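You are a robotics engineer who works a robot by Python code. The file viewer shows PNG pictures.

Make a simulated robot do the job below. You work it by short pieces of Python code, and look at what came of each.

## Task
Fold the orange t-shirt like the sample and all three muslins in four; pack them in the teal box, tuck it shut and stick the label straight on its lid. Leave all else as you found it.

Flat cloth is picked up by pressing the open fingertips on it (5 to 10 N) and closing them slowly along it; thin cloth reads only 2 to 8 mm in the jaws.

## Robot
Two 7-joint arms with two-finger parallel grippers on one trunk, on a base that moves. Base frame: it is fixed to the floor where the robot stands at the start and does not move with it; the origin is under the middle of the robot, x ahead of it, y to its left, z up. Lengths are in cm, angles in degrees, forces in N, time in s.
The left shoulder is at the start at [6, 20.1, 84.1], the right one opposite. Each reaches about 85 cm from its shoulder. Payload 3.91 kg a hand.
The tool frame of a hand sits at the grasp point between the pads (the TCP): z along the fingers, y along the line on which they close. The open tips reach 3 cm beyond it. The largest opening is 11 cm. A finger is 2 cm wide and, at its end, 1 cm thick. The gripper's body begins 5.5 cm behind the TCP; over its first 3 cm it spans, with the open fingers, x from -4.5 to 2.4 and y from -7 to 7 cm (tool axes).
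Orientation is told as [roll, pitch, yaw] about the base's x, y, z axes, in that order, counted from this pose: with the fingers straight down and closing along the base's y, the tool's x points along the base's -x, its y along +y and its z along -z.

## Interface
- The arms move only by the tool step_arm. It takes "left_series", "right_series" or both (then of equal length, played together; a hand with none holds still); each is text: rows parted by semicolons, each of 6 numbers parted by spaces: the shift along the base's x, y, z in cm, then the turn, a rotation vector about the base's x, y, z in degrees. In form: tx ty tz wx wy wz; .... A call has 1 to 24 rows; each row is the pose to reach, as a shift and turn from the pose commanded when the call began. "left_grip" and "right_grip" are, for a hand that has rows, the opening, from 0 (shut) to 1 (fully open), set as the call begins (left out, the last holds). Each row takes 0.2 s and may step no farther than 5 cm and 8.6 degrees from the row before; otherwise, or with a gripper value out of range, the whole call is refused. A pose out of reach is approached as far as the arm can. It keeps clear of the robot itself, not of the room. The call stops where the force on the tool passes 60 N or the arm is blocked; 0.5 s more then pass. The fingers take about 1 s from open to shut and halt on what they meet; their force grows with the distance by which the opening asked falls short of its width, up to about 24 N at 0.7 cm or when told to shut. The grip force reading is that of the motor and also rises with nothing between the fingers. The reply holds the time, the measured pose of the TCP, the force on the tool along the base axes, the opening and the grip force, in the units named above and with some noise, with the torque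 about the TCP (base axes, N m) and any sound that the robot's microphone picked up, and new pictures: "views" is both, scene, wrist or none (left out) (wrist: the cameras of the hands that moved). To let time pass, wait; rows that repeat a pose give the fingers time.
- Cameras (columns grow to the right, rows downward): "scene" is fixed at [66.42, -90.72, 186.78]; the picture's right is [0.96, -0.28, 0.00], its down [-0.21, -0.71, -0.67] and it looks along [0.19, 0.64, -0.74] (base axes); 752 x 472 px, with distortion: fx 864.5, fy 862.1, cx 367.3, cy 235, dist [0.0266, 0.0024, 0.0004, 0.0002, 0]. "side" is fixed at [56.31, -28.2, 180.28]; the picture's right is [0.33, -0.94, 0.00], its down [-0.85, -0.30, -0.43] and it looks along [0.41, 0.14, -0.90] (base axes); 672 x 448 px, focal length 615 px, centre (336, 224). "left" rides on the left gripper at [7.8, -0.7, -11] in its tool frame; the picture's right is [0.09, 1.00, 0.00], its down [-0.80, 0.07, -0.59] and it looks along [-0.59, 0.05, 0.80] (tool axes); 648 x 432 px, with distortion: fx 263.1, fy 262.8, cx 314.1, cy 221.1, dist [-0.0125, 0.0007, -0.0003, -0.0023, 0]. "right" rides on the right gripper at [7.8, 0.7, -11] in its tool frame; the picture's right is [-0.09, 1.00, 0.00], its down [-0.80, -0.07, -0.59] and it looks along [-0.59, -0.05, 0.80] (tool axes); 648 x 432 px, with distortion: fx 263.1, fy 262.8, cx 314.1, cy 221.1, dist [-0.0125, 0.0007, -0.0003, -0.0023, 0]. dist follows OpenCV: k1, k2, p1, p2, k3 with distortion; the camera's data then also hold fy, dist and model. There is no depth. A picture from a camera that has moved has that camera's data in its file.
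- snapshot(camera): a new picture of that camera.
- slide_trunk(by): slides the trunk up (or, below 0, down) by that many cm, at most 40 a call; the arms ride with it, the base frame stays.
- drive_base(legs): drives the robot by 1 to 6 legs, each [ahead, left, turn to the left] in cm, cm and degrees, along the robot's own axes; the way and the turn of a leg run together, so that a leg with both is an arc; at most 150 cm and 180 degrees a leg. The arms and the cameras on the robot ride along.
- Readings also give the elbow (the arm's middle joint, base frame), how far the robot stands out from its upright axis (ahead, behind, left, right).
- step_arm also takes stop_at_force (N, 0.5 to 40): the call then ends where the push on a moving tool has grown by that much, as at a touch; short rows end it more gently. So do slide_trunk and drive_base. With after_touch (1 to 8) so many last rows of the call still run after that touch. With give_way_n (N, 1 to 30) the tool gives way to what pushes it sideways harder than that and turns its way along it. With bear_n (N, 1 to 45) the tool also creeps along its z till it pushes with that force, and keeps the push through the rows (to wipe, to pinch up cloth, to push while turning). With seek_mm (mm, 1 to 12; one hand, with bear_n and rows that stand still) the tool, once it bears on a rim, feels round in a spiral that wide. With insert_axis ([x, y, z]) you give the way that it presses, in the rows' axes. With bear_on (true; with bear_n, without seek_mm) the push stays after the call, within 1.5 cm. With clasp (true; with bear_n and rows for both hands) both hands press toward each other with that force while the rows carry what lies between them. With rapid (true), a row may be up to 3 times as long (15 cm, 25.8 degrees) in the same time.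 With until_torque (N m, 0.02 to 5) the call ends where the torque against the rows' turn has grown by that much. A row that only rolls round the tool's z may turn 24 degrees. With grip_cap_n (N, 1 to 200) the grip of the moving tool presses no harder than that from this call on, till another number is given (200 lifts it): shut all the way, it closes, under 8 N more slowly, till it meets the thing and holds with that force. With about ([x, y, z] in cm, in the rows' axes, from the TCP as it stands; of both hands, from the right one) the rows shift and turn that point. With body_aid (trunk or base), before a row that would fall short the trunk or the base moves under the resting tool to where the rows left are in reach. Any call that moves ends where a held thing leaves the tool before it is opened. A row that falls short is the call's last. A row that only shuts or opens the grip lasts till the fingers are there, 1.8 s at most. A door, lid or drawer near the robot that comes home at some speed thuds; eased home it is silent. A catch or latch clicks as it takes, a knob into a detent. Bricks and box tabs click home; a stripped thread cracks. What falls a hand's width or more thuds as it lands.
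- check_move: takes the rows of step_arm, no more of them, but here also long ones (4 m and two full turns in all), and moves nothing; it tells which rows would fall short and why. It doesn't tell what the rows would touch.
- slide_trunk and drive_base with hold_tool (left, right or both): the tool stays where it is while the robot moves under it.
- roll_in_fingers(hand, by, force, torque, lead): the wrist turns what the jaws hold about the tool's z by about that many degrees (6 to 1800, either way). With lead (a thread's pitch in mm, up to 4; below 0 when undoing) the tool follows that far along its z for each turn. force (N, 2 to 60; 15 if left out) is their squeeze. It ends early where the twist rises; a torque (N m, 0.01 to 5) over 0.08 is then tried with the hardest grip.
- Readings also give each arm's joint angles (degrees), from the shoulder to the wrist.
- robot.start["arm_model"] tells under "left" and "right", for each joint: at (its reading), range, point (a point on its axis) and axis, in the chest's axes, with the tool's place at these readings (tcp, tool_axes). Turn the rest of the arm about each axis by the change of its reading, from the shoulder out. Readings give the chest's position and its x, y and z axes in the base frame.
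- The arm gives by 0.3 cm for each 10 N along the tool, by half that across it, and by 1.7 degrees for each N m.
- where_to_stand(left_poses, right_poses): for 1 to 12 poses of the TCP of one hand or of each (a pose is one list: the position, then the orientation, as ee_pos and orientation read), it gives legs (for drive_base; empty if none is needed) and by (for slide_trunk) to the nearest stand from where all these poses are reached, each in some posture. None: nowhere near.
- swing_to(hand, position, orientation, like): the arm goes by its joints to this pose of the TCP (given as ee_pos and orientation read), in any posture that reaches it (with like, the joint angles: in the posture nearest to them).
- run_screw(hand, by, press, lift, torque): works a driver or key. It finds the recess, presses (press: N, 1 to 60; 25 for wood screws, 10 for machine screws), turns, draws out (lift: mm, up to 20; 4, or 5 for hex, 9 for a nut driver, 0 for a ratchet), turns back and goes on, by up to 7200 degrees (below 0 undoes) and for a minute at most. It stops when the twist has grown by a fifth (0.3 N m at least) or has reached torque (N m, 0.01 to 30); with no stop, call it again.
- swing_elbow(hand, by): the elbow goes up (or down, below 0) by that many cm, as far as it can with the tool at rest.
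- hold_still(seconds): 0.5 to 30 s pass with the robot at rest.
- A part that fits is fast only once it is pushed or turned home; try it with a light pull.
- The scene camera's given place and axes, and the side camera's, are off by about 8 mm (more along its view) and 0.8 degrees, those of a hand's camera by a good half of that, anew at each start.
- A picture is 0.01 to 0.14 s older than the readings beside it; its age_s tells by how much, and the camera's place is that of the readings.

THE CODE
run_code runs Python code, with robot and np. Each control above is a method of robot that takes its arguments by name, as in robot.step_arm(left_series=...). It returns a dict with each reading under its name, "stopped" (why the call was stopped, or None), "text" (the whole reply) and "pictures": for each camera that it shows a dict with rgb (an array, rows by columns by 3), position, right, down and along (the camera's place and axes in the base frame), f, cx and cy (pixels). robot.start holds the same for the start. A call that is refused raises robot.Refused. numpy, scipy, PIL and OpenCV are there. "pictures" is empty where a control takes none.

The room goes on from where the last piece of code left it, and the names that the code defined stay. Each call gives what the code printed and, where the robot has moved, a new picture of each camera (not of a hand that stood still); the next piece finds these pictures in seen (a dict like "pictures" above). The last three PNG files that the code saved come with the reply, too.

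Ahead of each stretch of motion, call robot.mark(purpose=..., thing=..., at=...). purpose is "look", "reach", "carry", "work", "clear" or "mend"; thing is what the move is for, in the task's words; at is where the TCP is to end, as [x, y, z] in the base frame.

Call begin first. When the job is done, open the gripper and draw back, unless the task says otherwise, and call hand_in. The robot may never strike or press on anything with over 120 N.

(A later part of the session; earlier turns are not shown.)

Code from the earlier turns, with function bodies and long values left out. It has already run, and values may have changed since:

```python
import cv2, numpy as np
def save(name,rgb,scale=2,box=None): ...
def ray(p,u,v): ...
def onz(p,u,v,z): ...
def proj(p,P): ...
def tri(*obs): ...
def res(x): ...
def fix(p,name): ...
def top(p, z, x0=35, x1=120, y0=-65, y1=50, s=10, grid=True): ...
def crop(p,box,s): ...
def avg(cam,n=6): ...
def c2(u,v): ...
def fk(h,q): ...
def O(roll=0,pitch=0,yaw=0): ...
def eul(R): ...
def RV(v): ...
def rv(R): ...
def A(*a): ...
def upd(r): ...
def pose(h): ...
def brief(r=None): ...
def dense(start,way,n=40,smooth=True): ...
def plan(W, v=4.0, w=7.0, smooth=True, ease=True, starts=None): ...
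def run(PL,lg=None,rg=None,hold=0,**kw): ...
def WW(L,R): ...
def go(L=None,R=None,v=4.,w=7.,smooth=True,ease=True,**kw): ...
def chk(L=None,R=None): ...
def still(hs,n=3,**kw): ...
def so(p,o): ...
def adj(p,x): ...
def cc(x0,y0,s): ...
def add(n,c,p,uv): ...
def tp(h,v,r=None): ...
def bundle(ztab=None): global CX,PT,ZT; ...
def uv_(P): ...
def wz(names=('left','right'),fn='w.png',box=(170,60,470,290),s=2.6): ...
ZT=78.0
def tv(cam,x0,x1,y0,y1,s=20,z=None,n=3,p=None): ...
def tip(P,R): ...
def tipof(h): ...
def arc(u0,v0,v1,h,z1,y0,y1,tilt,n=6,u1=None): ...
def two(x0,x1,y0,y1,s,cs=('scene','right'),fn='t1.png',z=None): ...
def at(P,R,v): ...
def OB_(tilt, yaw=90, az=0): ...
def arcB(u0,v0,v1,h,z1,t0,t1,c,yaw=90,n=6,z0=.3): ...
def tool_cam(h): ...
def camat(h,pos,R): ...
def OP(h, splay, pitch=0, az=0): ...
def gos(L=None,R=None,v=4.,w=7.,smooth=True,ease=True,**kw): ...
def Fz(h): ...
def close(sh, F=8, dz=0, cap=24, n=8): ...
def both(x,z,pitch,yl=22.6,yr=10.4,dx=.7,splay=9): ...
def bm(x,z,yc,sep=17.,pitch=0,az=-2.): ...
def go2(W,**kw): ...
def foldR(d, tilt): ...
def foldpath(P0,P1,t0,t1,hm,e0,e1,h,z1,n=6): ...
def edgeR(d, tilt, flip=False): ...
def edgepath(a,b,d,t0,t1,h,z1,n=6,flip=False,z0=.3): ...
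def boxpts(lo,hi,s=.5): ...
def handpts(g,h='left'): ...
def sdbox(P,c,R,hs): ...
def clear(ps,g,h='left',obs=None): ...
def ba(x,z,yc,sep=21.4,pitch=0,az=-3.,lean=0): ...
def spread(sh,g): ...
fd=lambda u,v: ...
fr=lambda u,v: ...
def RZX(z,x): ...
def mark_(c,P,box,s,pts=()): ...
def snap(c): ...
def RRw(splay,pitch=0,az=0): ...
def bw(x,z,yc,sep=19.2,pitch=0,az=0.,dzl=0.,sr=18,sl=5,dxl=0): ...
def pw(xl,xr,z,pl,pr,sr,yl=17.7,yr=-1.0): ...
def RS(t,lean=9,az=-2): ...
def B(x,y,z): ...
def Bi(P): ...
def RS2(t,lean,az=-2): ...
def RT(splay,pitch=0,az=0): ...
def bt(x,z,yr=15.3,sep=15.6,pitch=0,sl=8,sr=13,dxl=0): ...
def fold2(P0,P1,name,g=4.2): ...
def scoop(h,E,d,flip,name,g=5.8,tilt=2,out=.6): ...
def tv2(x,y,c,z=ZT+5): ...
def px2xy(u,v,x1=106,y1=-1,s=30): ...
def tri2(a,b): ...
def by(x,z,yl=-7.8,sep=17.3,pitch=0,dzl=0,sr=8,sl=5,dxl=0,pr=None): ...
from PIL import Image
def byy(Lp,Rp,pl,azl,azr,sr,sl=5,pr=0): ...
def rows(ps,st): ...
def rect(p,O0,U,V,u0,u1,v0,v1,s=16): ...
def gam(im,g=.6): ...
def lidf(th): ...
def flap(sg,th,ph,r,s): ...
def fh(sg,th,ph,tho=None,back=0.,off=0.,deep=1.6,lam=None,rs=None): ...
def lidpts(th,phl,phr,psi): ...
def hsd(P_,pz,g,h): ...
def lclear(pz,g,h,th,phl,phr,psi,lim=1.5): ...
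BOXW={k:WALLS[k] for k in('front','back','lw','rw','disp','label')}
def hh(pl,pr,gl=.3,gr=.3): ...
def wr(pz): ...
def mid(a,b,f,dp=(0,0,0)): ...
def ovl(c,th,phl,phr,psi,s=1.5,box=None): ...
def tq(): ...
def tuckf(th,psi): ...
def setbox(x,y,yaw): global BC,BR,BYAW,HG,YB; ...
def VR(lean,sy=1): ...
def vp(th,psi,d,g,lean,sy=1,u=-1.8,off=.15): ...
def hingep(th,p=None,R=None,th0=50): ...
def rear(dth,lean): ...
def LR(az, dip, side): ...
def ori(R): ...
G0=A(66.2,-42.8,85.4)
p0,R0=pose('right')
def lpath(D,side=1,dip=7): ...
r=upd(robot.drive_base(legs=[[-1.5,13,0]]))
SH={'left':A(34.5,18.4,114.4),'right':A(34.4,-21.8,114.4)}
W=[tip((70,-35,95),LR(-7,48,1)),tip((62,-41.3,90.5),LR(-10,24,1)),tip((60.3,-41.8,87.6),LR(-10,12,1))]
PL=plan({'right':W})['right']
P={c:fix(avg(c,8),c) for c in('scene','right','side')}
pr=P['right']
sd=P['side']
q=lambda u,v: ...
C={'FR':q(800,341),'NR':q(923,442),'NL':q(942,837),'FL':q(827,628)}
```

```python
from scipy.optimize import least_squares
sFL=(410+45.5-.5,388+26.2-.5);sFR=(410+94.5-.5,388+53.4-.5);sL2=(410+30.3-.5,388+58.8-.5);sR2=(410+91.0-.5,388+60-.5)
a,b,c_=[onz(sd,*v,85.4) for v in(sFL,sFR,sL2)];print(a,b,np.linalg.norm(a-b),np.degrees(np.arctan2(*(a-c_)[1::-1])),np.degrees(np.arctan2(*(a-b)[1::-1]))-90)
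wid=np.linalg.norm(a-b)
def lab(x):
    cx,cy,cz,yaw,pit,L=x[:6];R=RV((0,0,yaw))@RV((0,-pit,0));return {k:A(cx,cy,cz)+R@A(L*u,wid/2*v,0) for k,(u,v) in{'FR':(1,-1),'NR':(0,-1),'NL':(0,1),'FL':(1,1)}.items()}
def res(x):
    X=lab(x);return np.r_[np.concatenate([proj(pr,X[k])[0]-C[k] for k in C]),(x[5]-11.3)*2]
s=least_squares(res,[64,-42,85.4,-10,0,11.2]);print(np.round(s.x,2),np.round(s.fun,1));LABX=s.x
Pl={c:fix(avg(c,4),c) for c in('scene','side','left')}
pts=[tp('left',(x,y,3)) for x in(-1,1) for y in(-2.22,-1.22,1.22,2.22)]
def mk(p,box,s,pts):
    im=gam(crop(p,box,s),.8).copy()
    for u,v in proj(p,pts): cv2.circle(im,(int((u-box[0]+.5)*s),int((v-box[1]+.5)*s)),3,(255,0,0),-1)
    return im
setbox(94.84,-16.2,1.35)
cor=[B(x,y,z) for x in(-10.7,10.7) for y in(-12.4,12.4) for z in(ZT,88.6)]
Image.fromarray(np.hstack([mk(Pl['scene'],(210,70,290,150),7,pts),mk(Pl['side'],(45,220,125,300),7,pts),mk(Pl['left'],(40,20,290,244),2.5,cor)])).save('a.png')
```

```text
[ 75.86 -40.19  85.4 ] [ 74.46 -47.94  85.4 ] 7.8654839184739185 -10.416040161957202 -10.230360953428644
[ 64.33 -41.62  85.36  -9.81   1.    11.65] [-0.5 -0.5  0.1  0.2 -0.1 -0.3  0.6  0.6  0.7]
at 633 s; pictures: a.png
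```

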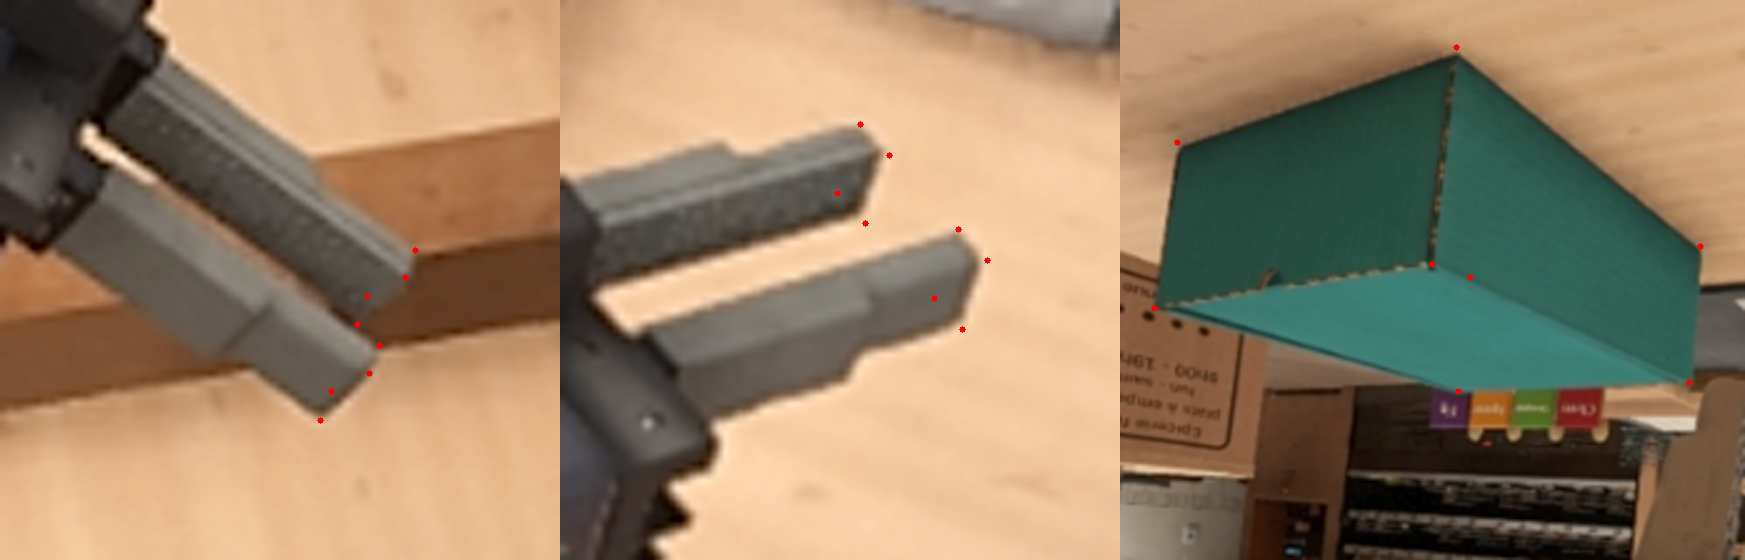

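```python
N0=A(64.1,-41.95,85.37);uL=RV((0,0,-10.2))@A(1,0,0);Rg=LR(-10.2,4,1)
W=[tip(N0-uL*1.8+A(0,0,.35),LR(-10.2,6,1)),tip(N0+uL*1.5,Rg)]
print(min((v@q[1].T+q[0])[:,2].min() for q in W for v in handpts(3).values()))
robot.mark(purpose='reach',thing='label',at=[float(v) for v in W[-1][0]])
gos(R=W,v=1.5,hold=1,stop_at_force=6)
brief()
pr2=fix(avg('right',6),'right')
X=lab([*N0,-10.2,0,11.3])
Image.fromarray(mk(pr2,(200,30,440,270),4.5,list(X.values()))).save('b.png')
```

```text
78.9799816750063
t 635.6 stopped: None
  l [76.48, 18.1, 98.95] [-0.1, -50.0, -25.1] F [-1.2, -1.0, 0.6] gap 2.44 gf 0.0 elb [51.9, 28.2, 141.5]
  r [62.62, -41.71, 85.61] [-86.0, -0.1, 80.1] F [0.1, 0.0, -0.1] gap 2.98 gf 0.0 elb [48.1, -52.9, 114.0]
  > right joints allow a turn about the tool's z of: [300.0, -60.0]
at 636 s; pictures: scene, right, side, b.png
```

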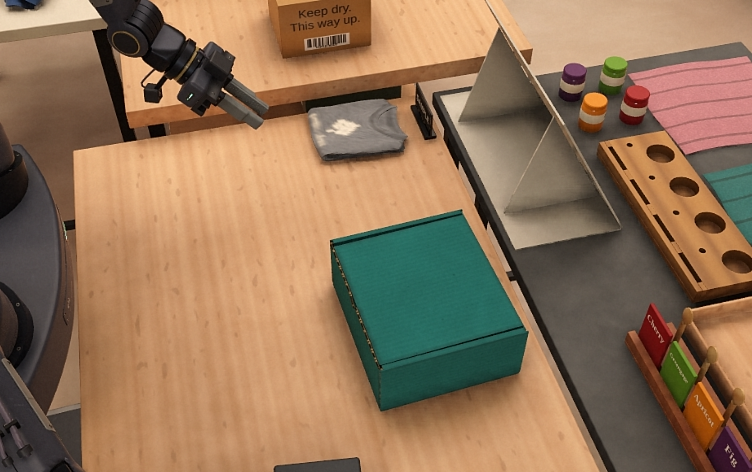

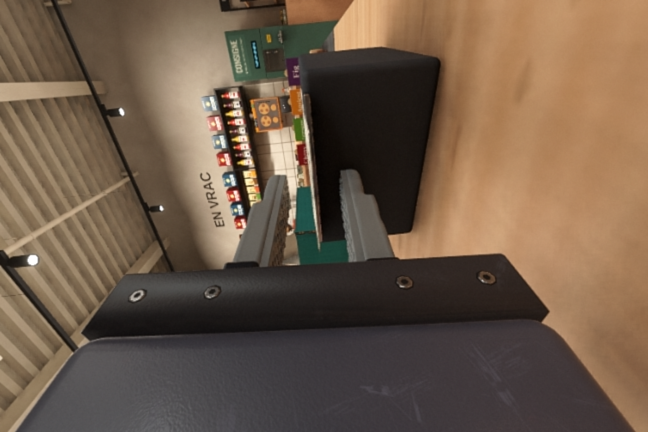

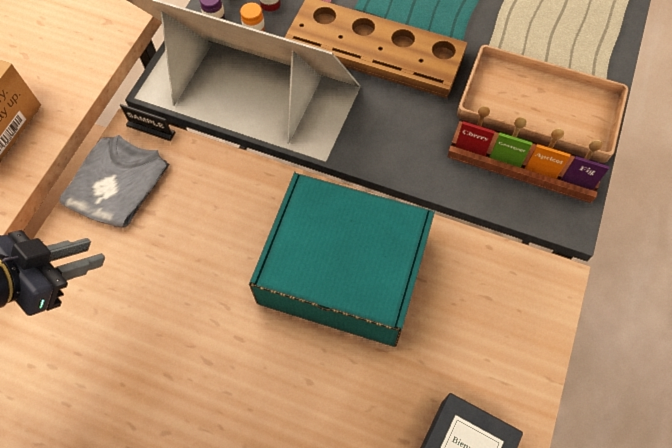

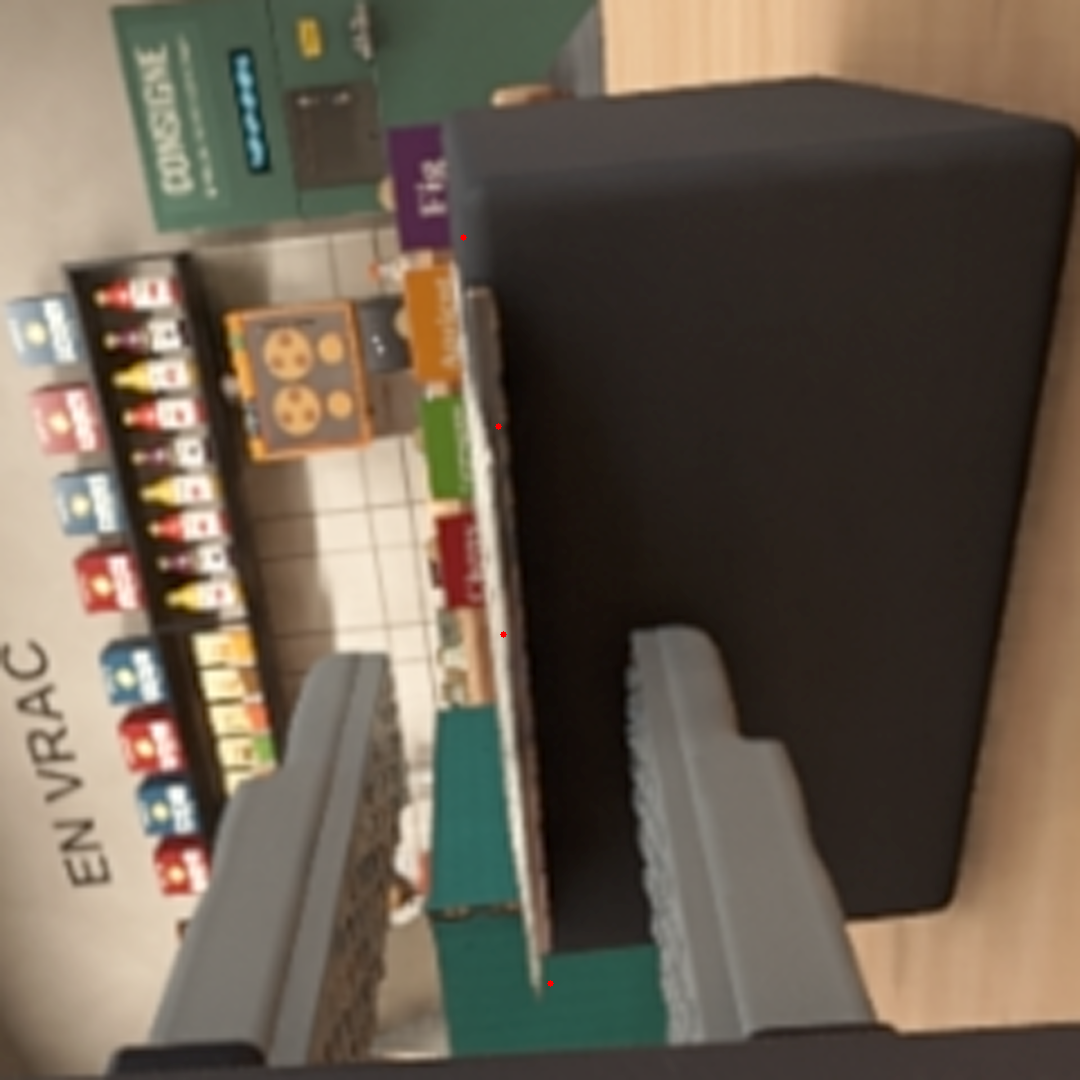

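```python
q2=lambda u,v:(200+u/4.5-.39,30+v/4.5-.39)
for k,uv in(('NR',(495,452)),('NL',(540,998))):
    X_,e=tri((pr,*C[k]),(pr2,*q2(*uv)));print(k,X_,e,(X_-pose('right')[0])@pose('right')[1])
X_,e=tri((pr,*q(900,343)),(pr2,*q2(492,290)));print('bar',X_,e,(X_-pose('right')[0])@pose('right')[1])
X_,e=tri((pr,*q(1248,233)),(pr2,*q2(1076,128)));print('base corner',X_,e,(X_-pose('right')[0])@pose('right')[1])
X_,e=tri((pr,*q(1188,778)),(pr2,*q2(952,905)));print('base corner',X_,e,(X_-pose('right')[0])@pose('right')[1])
```

```text
NR [ 63.44 -45.55  85.42] [0.02, 0.02] [3.64 0.08 1.48]
NL [ 64.51 -37.99  85.5 ] [0.05, 0.05] [-3.99  0.03  1.23]
bar [ 65.22 -47.04  85.24] [0.01, 0.01] [4.81 0.12 3.5 ]
base corner [ 66.28 -48.13  78.19] [0.0, 0.0] [5.7  7.06 5.21]
base corner [ 68.57 -36.38  77.99] [0.02, 0.02] [-6.26  7.27  5.46]
at 636 s; pictures: none, as the robot has not moved
```

```python
still(['right'],n=4,rg=0);tq();brief()
im1=crop(avg('right',3),(200,30,440,270),3.6)
T0=tp('right',(0,0,3))
robot.mark(purpose='carry',thing='label',at=[88,-16.3,90.3])
gos(R=[tip(T0-uL*1.0+A(0,0,.6),Rg),tip(T0-uL*2.2+A(0,0,2.6),LR(-10.2,5,1))],v=.8,stop_at_force=14,hold=1);tq();brief()
Image.fromarray(np.hstack([im1,crop(avg('right',3),(200,30,440,270),3.6)])).save('b.png')
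```

```text
{'left': ([-1.2, -1.0, 0.6], [[0.11, -0.03, 0.16]], 0.1), 'right': ([-0.9, 0.1, 5.7], [[-0.08, -0.28, 0.0]], 23.7)} None
t 637.2 stopped: None
  l [76.47, 18.12, 98.94] [-0.2, -50.0, -25.1] F [-1.2, -1.0, 0.6] gap 2.44 gf 0.1 elb [51.9, 28.2, 141.5]
  r [62.63, -41.75, 85.82] [-86.6, 0.0, 80.1] F [-0.9, 0.1, 5.7] gap 0.01 gf 23.7 elb [48.1, -52.9, 114.0]
  > right joints allow a turn about the tool's z of: [300.0, -60.0]
    {'left': ([-1.2, -1.1, 0.5], [[0.12, -0.04, 0.17]], 0.0), 'right': ([0.0, -0.1, -0.1], [[0.01, 0.01, 0.01]], 24.0)} None
t 639.4 stopped: None
  l [76.49, 18.09, 98.96] [-0.1, -50.0, -25.1] F [-1.2, -1.1, 0.5] gap 2.44 gf 0.0 elb [51.9, 28.2, 141.5]
  r [60.49, -41.32, 88.28] [-84.5, -0.3, 79.7] F [0.0, -0.1, -0.1] gap 0.01 gf 24.0 elb [43.7, -54.3, 116.4]
  > right joints allow a turn about the tool's z of: [310.0, -60.0]
at 639 s; pictures: scene, right, side, b.png
```

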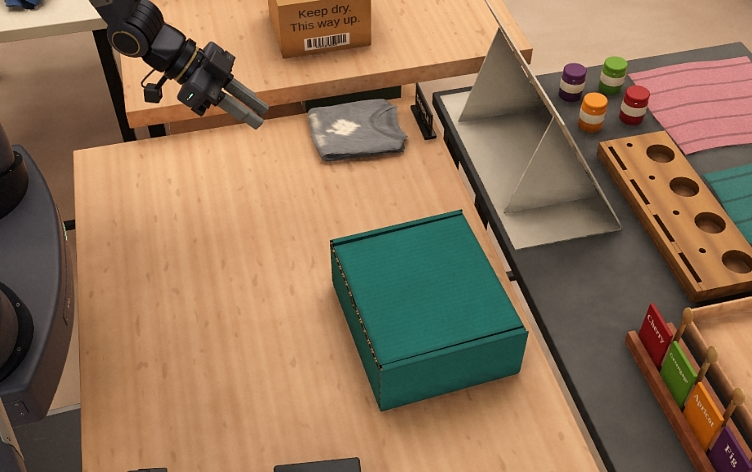

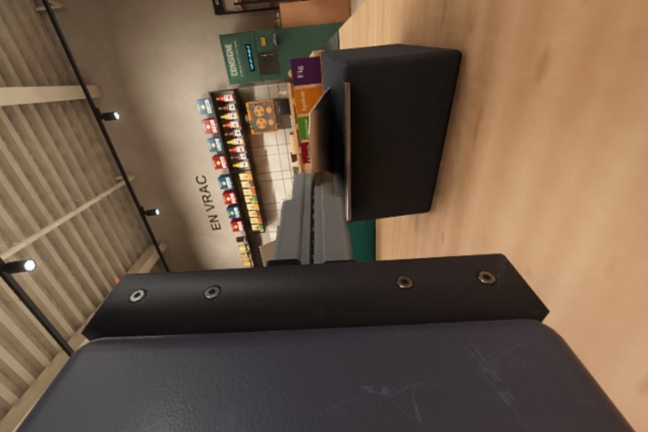

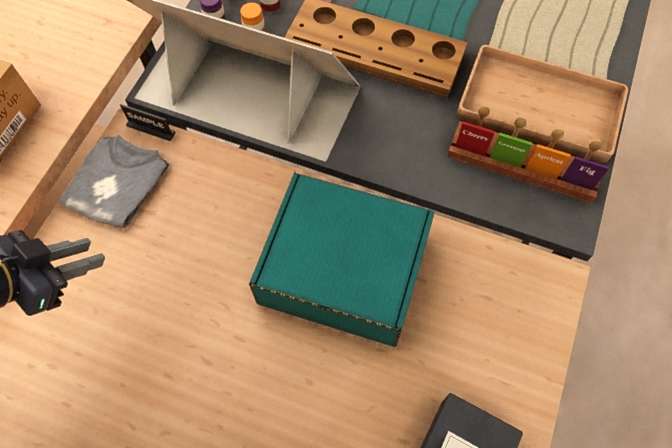

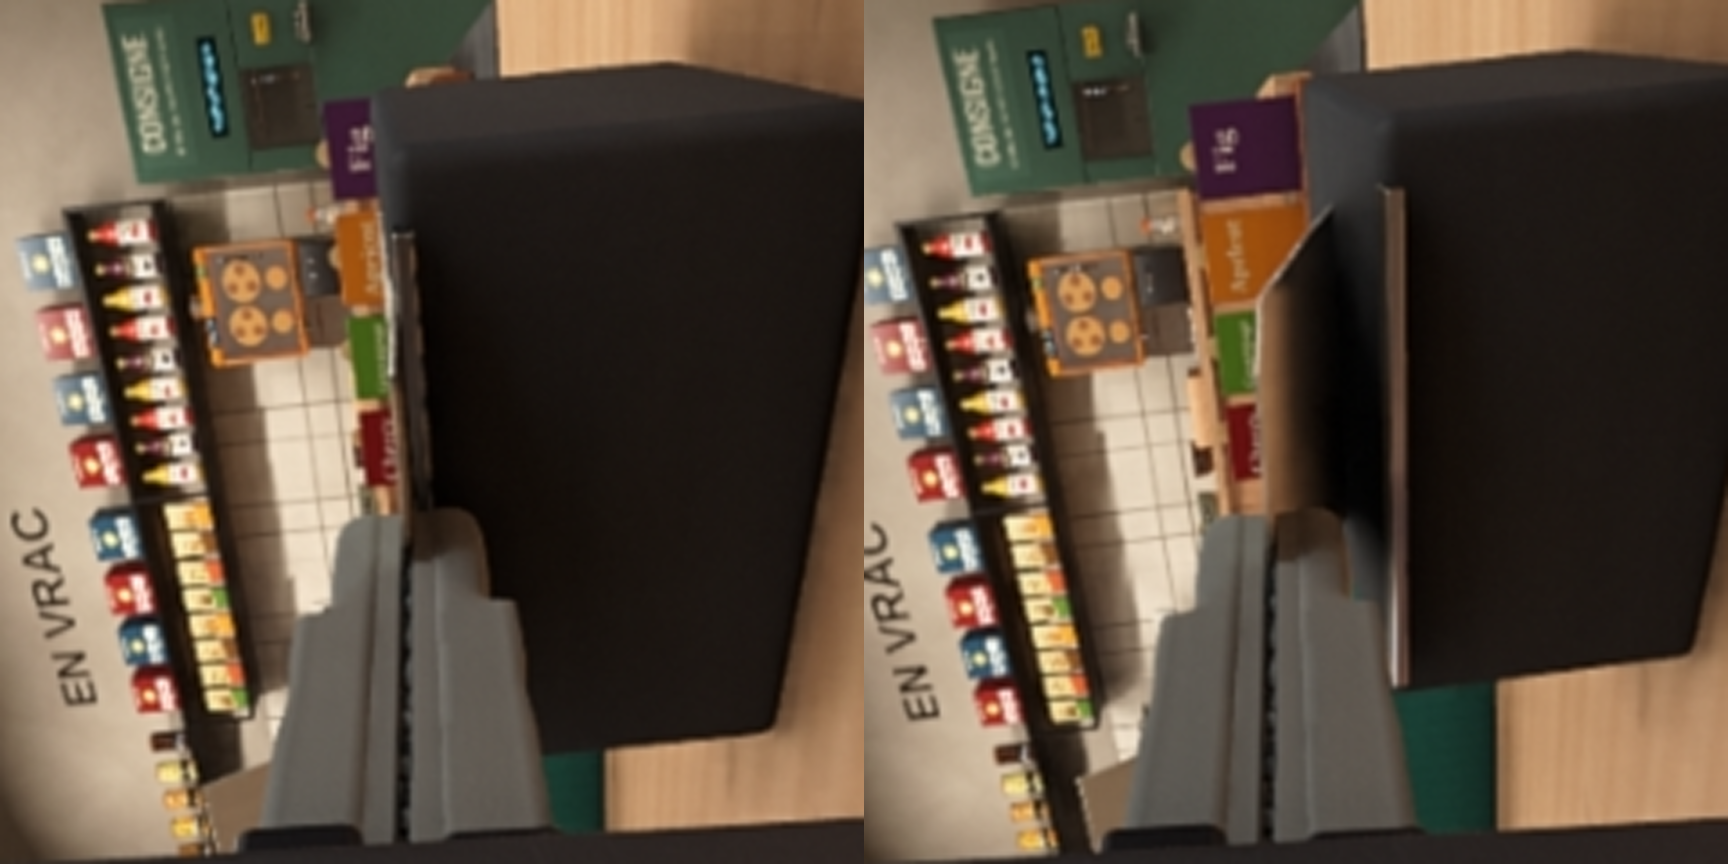

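```python
T0=tp('right',(0,0,3))
gos(R=[tip(T0+A(-.3,0,3),LR(-10.2,5,1)),tip(T0+A(1,1.5,7),LR(-9,5,1))],v=1.5,stop_at_force=10,hold=1);tq();brief()
P={c:fix(avg(c,4),c) for c in('scene','right','side')}
Image.fromarray(np.hstack([crop(P['right'],(200,30,440,270),3.6),crop(P['scene'],(100,364,340,472),4)[:,:][:864] if False else cv2.resize(crop(P['scene'],(100,292,300,472),4.8),(960,864))])).save('b.png')
```

```text
{'left': ([-1.1, -1.0, 0.5], [[0.11, -0.03, 0.16]], 0.1), 'right': ([0.2, 0.3, -0.4], [[-0.01, -0.03, -0.05]], 24.0)} None
t 642.9 stopped: None
  l [76.48, 18.1, 98.95] [-0.1, -50.0, -25.1] F [-1.1, -1.0, 0.5] gap 2.44 gf 0.1 elb [51.9, 28.2, 141.5]
  r [61.51, -39.86, 95.24] [-85.1, 0.2, 81.2] F [0.2, 0.3, -0.4] gap 0.01 gf 24.0 elb [44.1, -52.9, 123.5]
  > right joints allow a turn about the tool's z of: [320.0, -60.0]
at 643 s; pictures: scene, right, side, b.png
```

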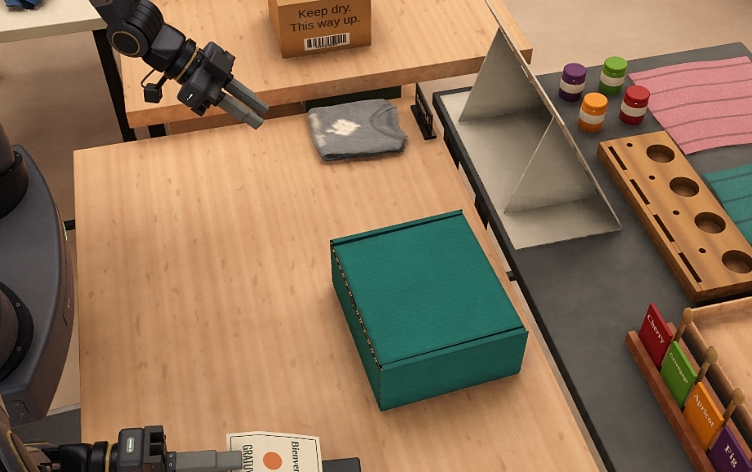

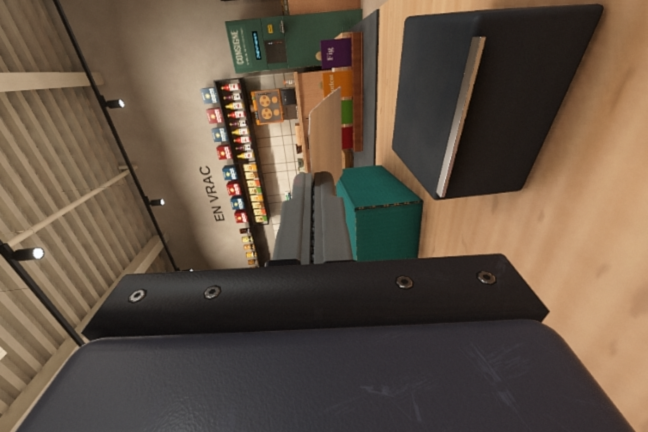

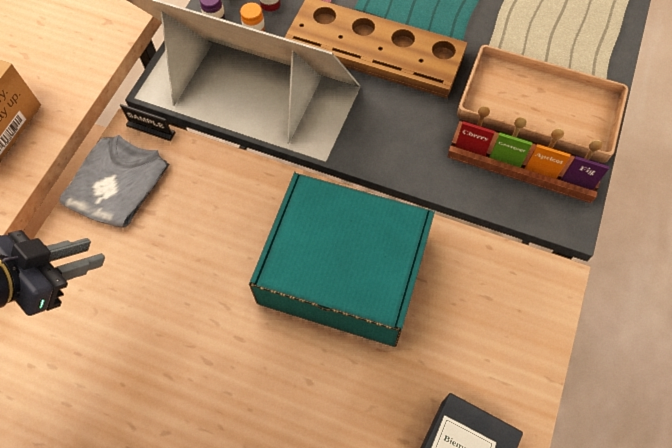

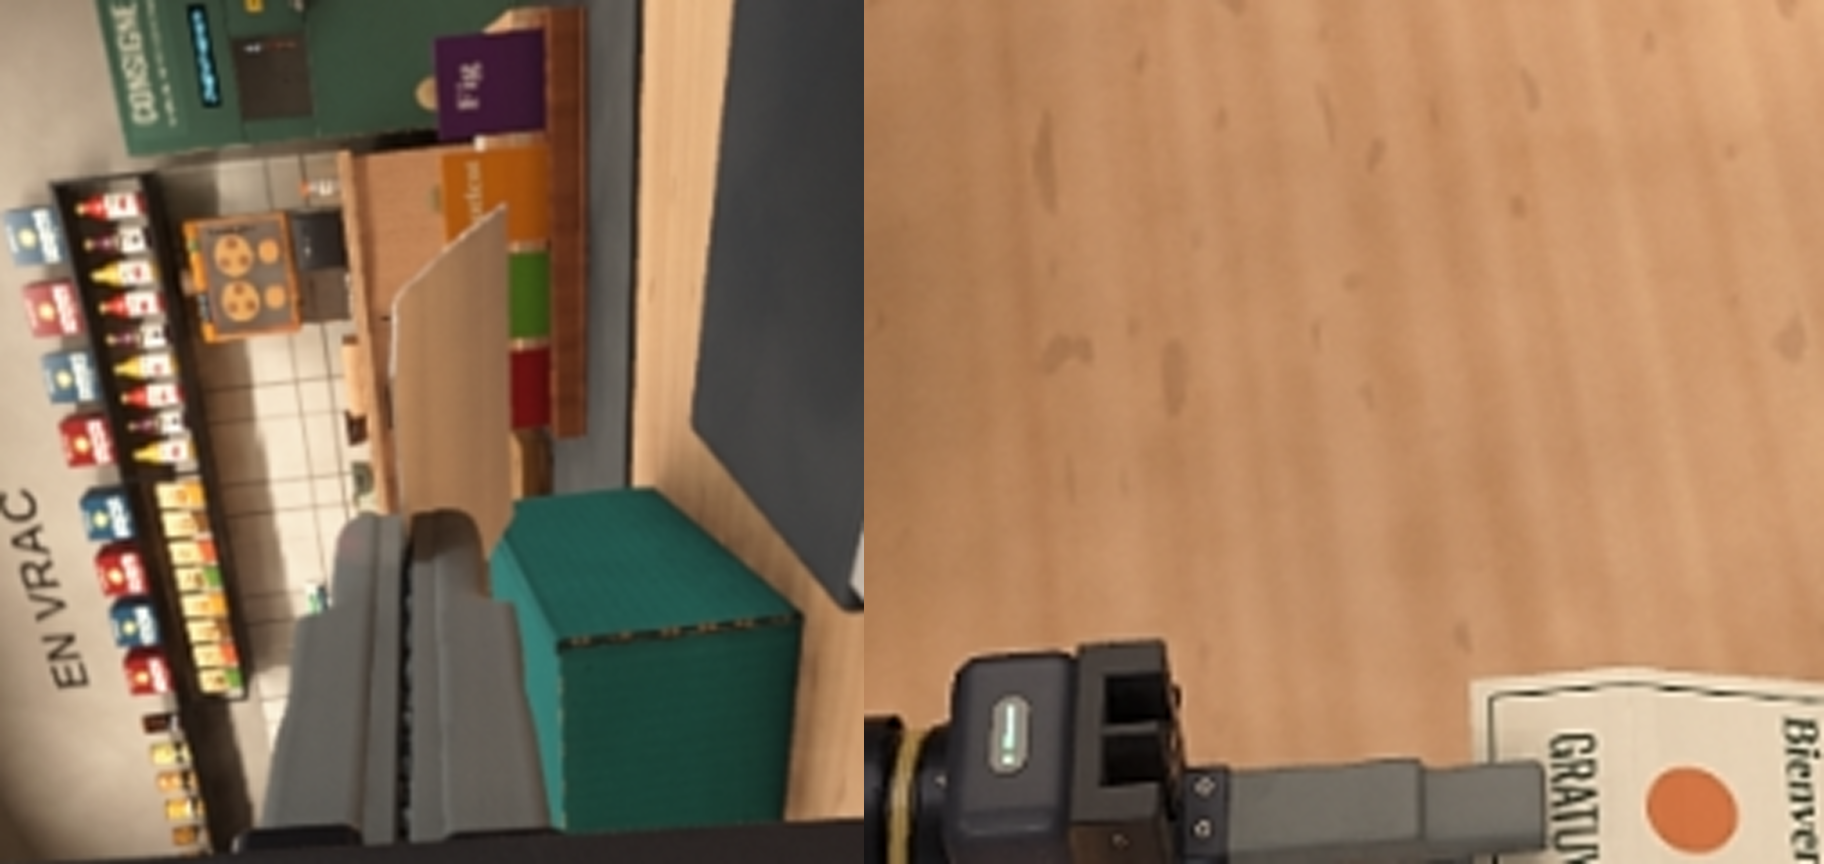

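```python
Rp=LR(1.35,5,1);place=tip(B(-4.0,-.2,90.3),Rp);opn=tip(B(-4.0,-.2,91.0),Rp)
print(clear([place],.02,'right',BOXW))
def PR(az,lean,roll): return RV((0,0,az))@RV((0,-lean,0))@O(yaw=roll)
for az,lean,roll in[(-45,30,0),(-45,30,-90),(-45,30,180),(-55,35,0),(-55,35,-90),(-40,30,-90),(-60,35,-30),(-60,40,0),(-50,33,-40)]:
    pz=tip(B(4.3,0,89),PR(az,lean,roll));up_=(pz[0]+A(0,0,5),pz[1])
    Pn=np.vstack([v@pz[1].T+pz[0] for k,v in handpts(0).items() if k!='fing'])
    print(az,lean,roll,'reach %.1f'%np.linalg.norm(wr(pz)-SH['left']),'hh',hh(pz,opn,0,1.5),'low %.1f'%Pn[:,2].min(),robot.check_move(left_series=rows([up_,pz],pose('left')))['text'][:90])
```

```text
{('fing', 'front'): 0.7, ('body', 'front'): 2.0}
-45 30 0 reach 62.3 hh 2.3 low 94.6 every row is in reach
-45 30 -90 reach 62.3 hh 2.3 low 92.9 every row is in reach
-45 30 180 reach 62.3 hh 0.6 low 94.1 every row is in reach
-55 35 0 reach 61.9 hh 1.9 low 93.3 every row is in reach
-55 35 -90 reach 61.9 hh 3.1 low 91.9 every row is in reach
-40 30 -90 reach 62.0 hh 1.8 low 92.9 every row is in reach
-60 35 -30 reach 62.5 hh 2.5 low 92.8 every row is in reach
-60 40 0 reach 61.4 hh 2.4 low 91.9 every row is in reach
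-50 33 -40 reach 61.8 hh 1.7 low 92.7 every row is in reach
at 643 s; pictures: scene, side
```

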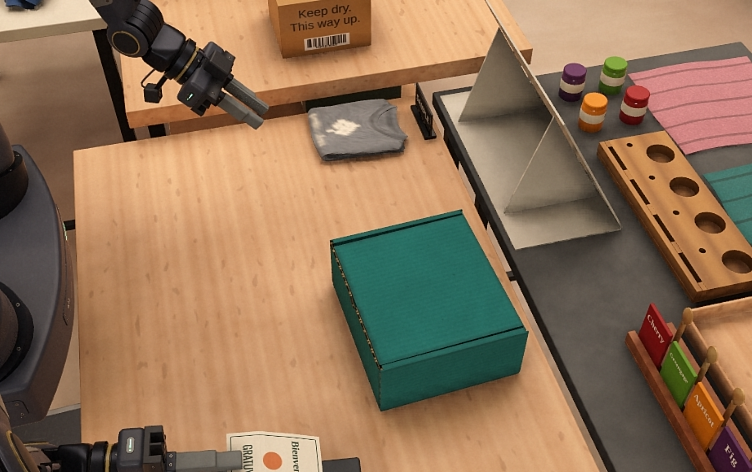

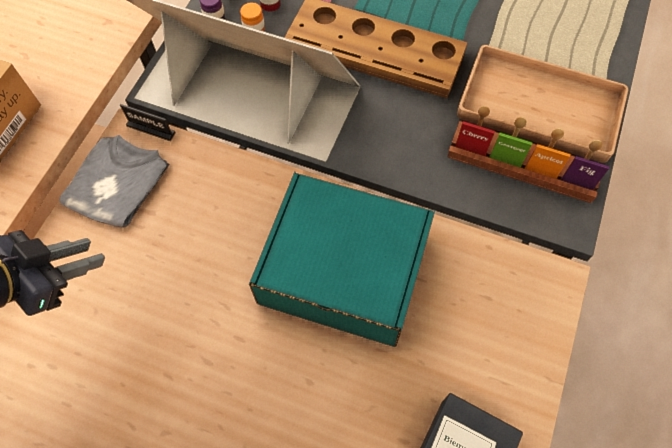

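```python
RLp=PR(-50,32,0)
Wr=[tip((76,-27,95.5),LR(-4,5,1)),tip(B(-6.5,-.6,94.2),Rp),tip(B(-3.6,-.25,93.0),Rp)]
Wl=[tip((86,11,98),PR(-32,45,0)),tip((92,3,98),PR(-42,37,0)),tip((96,-4.5,96.5),RLp)]
PL=plan({'left':Wl,'right':Wr});print(clear(PL['right'],.02,'right',BOXW),min(hh(a,b,0,0) for a,b in zip(PL['left'],PL['right'])))
robot.mark(purpose='carry',thing='label',at=[float(v) for v in place[0]])
gos(L=Wl,R=Wr,lg=0,v=3,w=5,hold=2);brief()
P={c:fix(avg(c,6),c) for c in('scene','right','side','left')}
Image.fromarray(np.hstack([top(P[c],91.5,84,108,-28,-4,26) for c in('side','scene','left')])).save('t1.png')
Image.fromarray(crop(P['right'],(200,30,440,270),3.6)).save('b.png')
```

```text
{('body', 'front'): 1.9} 8.6
t 647.2 stopped: None
  l [95.04, -3.18, 98.96] [-0.1, -32.0, -49.9] F [-0.9, -1.0, -0.1] gap 0.0 gf 17.2 elb [65.7, 25.6, 124.9]
  r [88.21, -16.61, 93.24] [-84.8, 0.2, 90.9] F [-0.1, 0.0, 0.0] gap 0.01 gf 24.0 elb [63.1, -39.8, 115.9]
  > left joints allow a turn about the tool's z of: [160.0, -240.0]
  > right joints allow a turn about the tool's z of: [360.0, -140.0]
at 647 s; pictures: scene, right, left, side, t1.png, b.png
```

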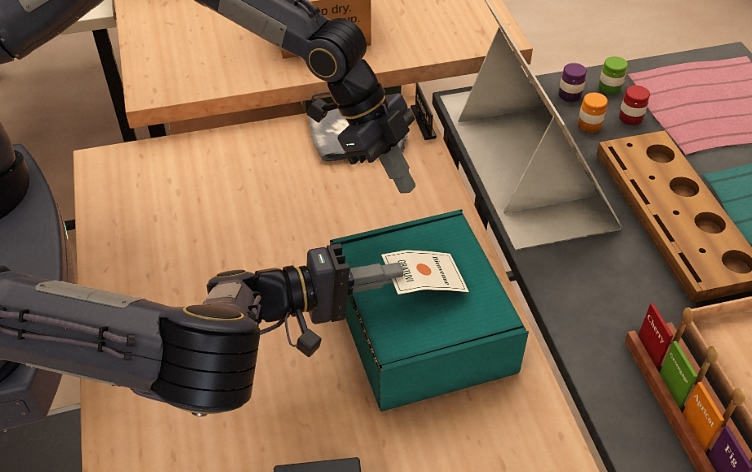

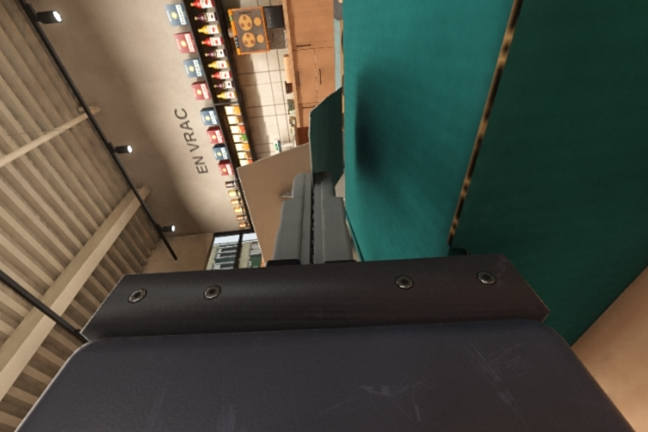

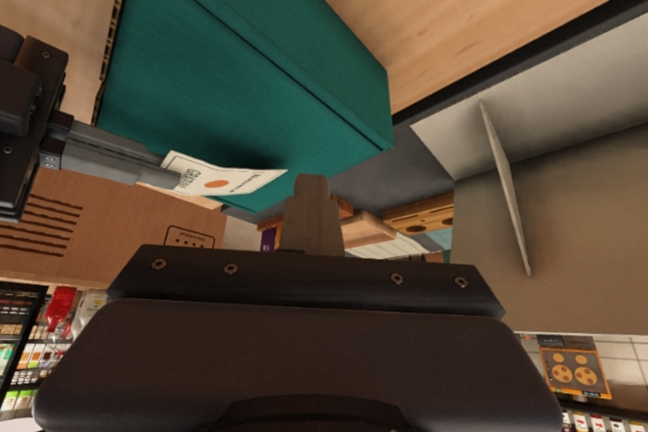

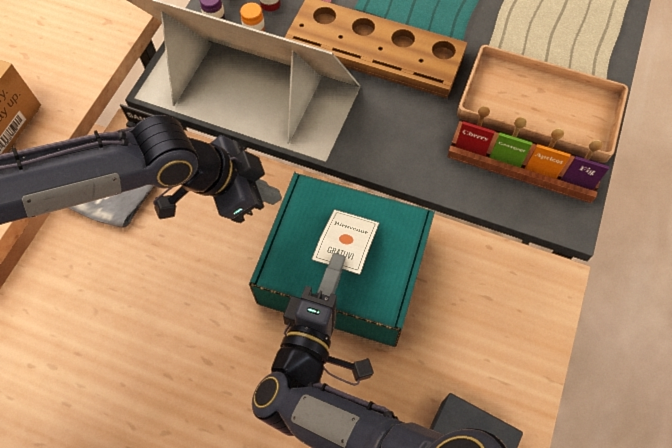

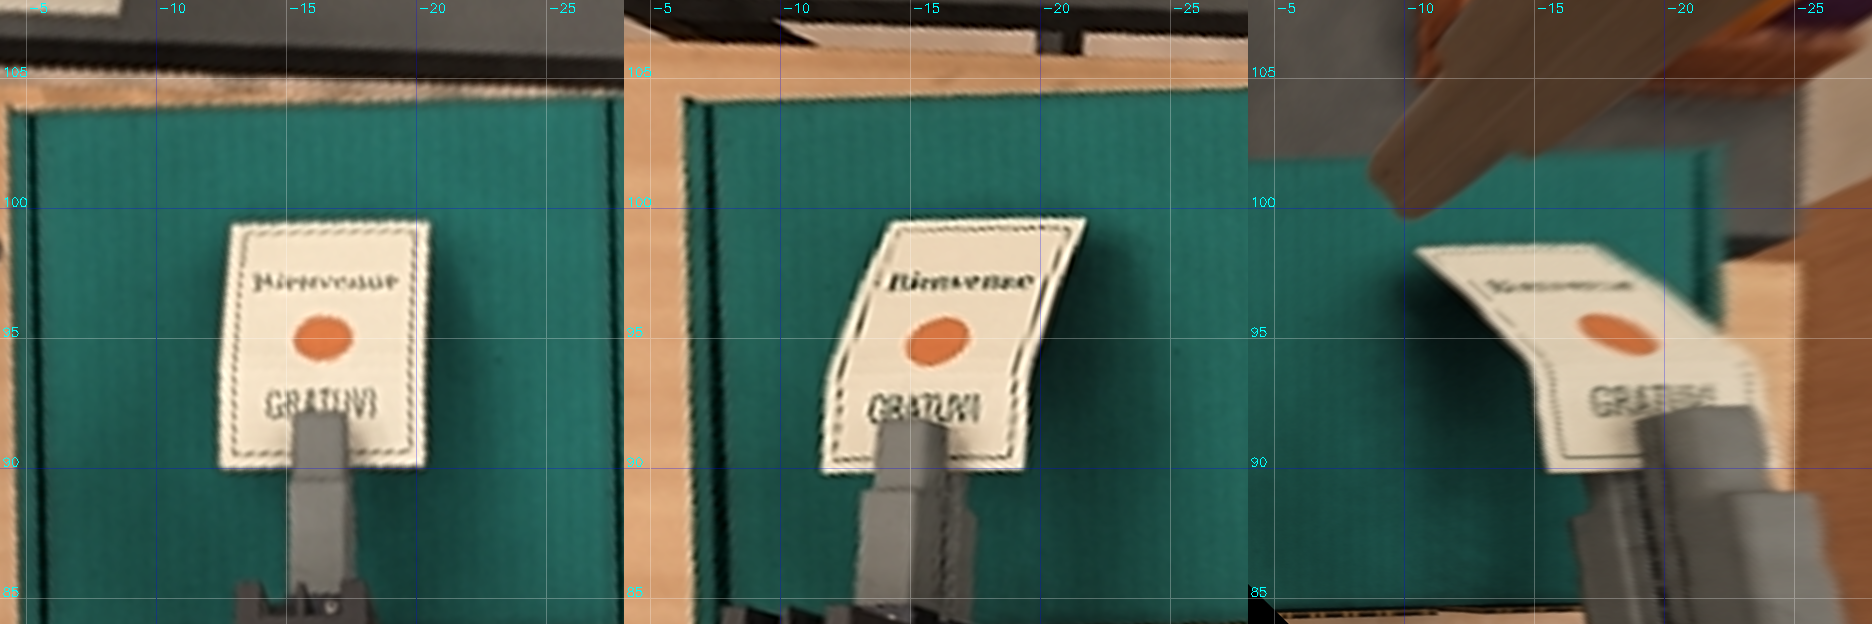

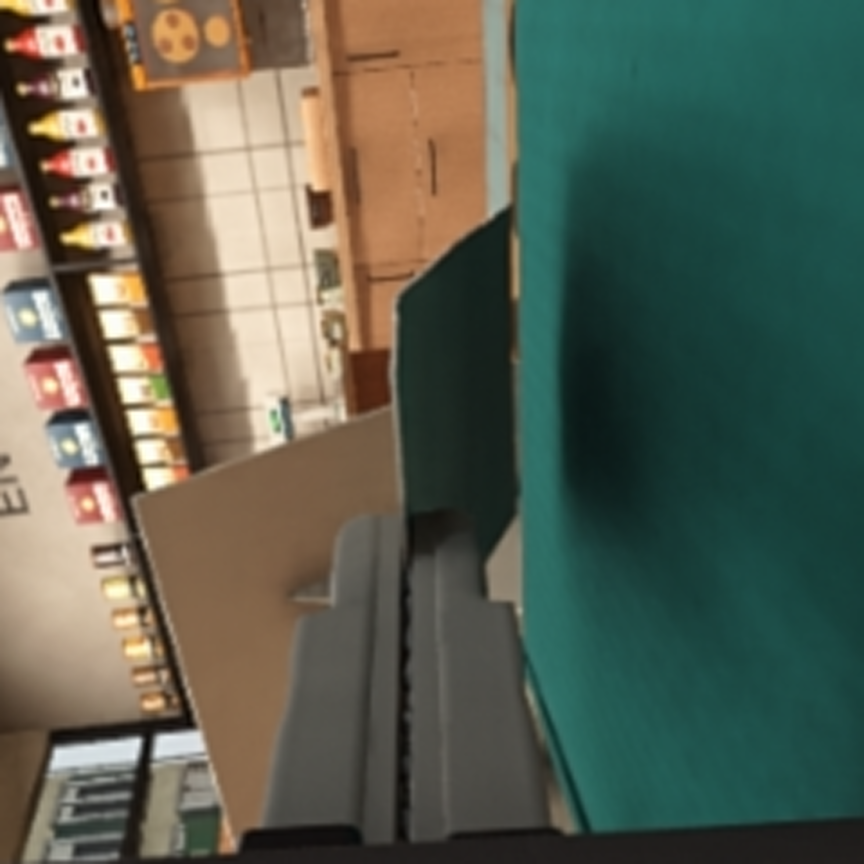

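```python
Rp2=LR(1.75,5,1);T0=tp('right',(0,0,3));print(T0)
yy=T0[1]+.2
gos(R=[tip((T0[0]+.05,yy,92.2),Rp2),tip((T0[0]-.2,yy,91.0),Rp2),tip((T0[0]-.35,yy,90.2),Rp2)],L=[tip((97.2,-9,95),RLp),tip((98.3,-13,93.5),RLp),tip((98.9,-15.3,91.8),RLp)],v=2,stop_at_force=5,hold=1);tq();brief()
P={c:fix(avg(c,4),c) for c in('scene','right','side','left')}
Image.fromarray(np.hstack([top(P[c],89,84,108,-28,-4,26) for c in('side','scene','left')])).save('t1.png')
Image.fromarray(gam(crop(P['right'],(200,30,440,270),3.6))).save('b.png')
```

```text
[ 91.2  -16.56  92.97]
    {'left': ([-0.7, -1.2, -0.3], [[0.12, -0.08, 0.11]], 16.9), 'right': ([0.1, 0.0, -0.1], [[-0.02, 0.02, 0.0]], 23.9)} None
t 652.5 stopped: None
  l [97.82, -14.12, 94.36] [-0.1, -31.9, -49.9] F [-0.7, -1.2, -0.3] gap 0.0 gf 16.9 elb [67.7, 14.3, 118.9]
  r [87.86, -16.47, 90.49] [-84.8, -0.4, 91.9] F [0.1, 0.0, -0.1] gap 0.01 gf 23.9 elb [63.3, -39.7, 113.6]
  > left joints allow a turn about the tool's z of: [160.0, -200.0]
  > right joints allow a turn about the tool's z of: [360.0, -140.0]
at 653 s; pictures: scene, right, left, side, t1.png, b.png
```

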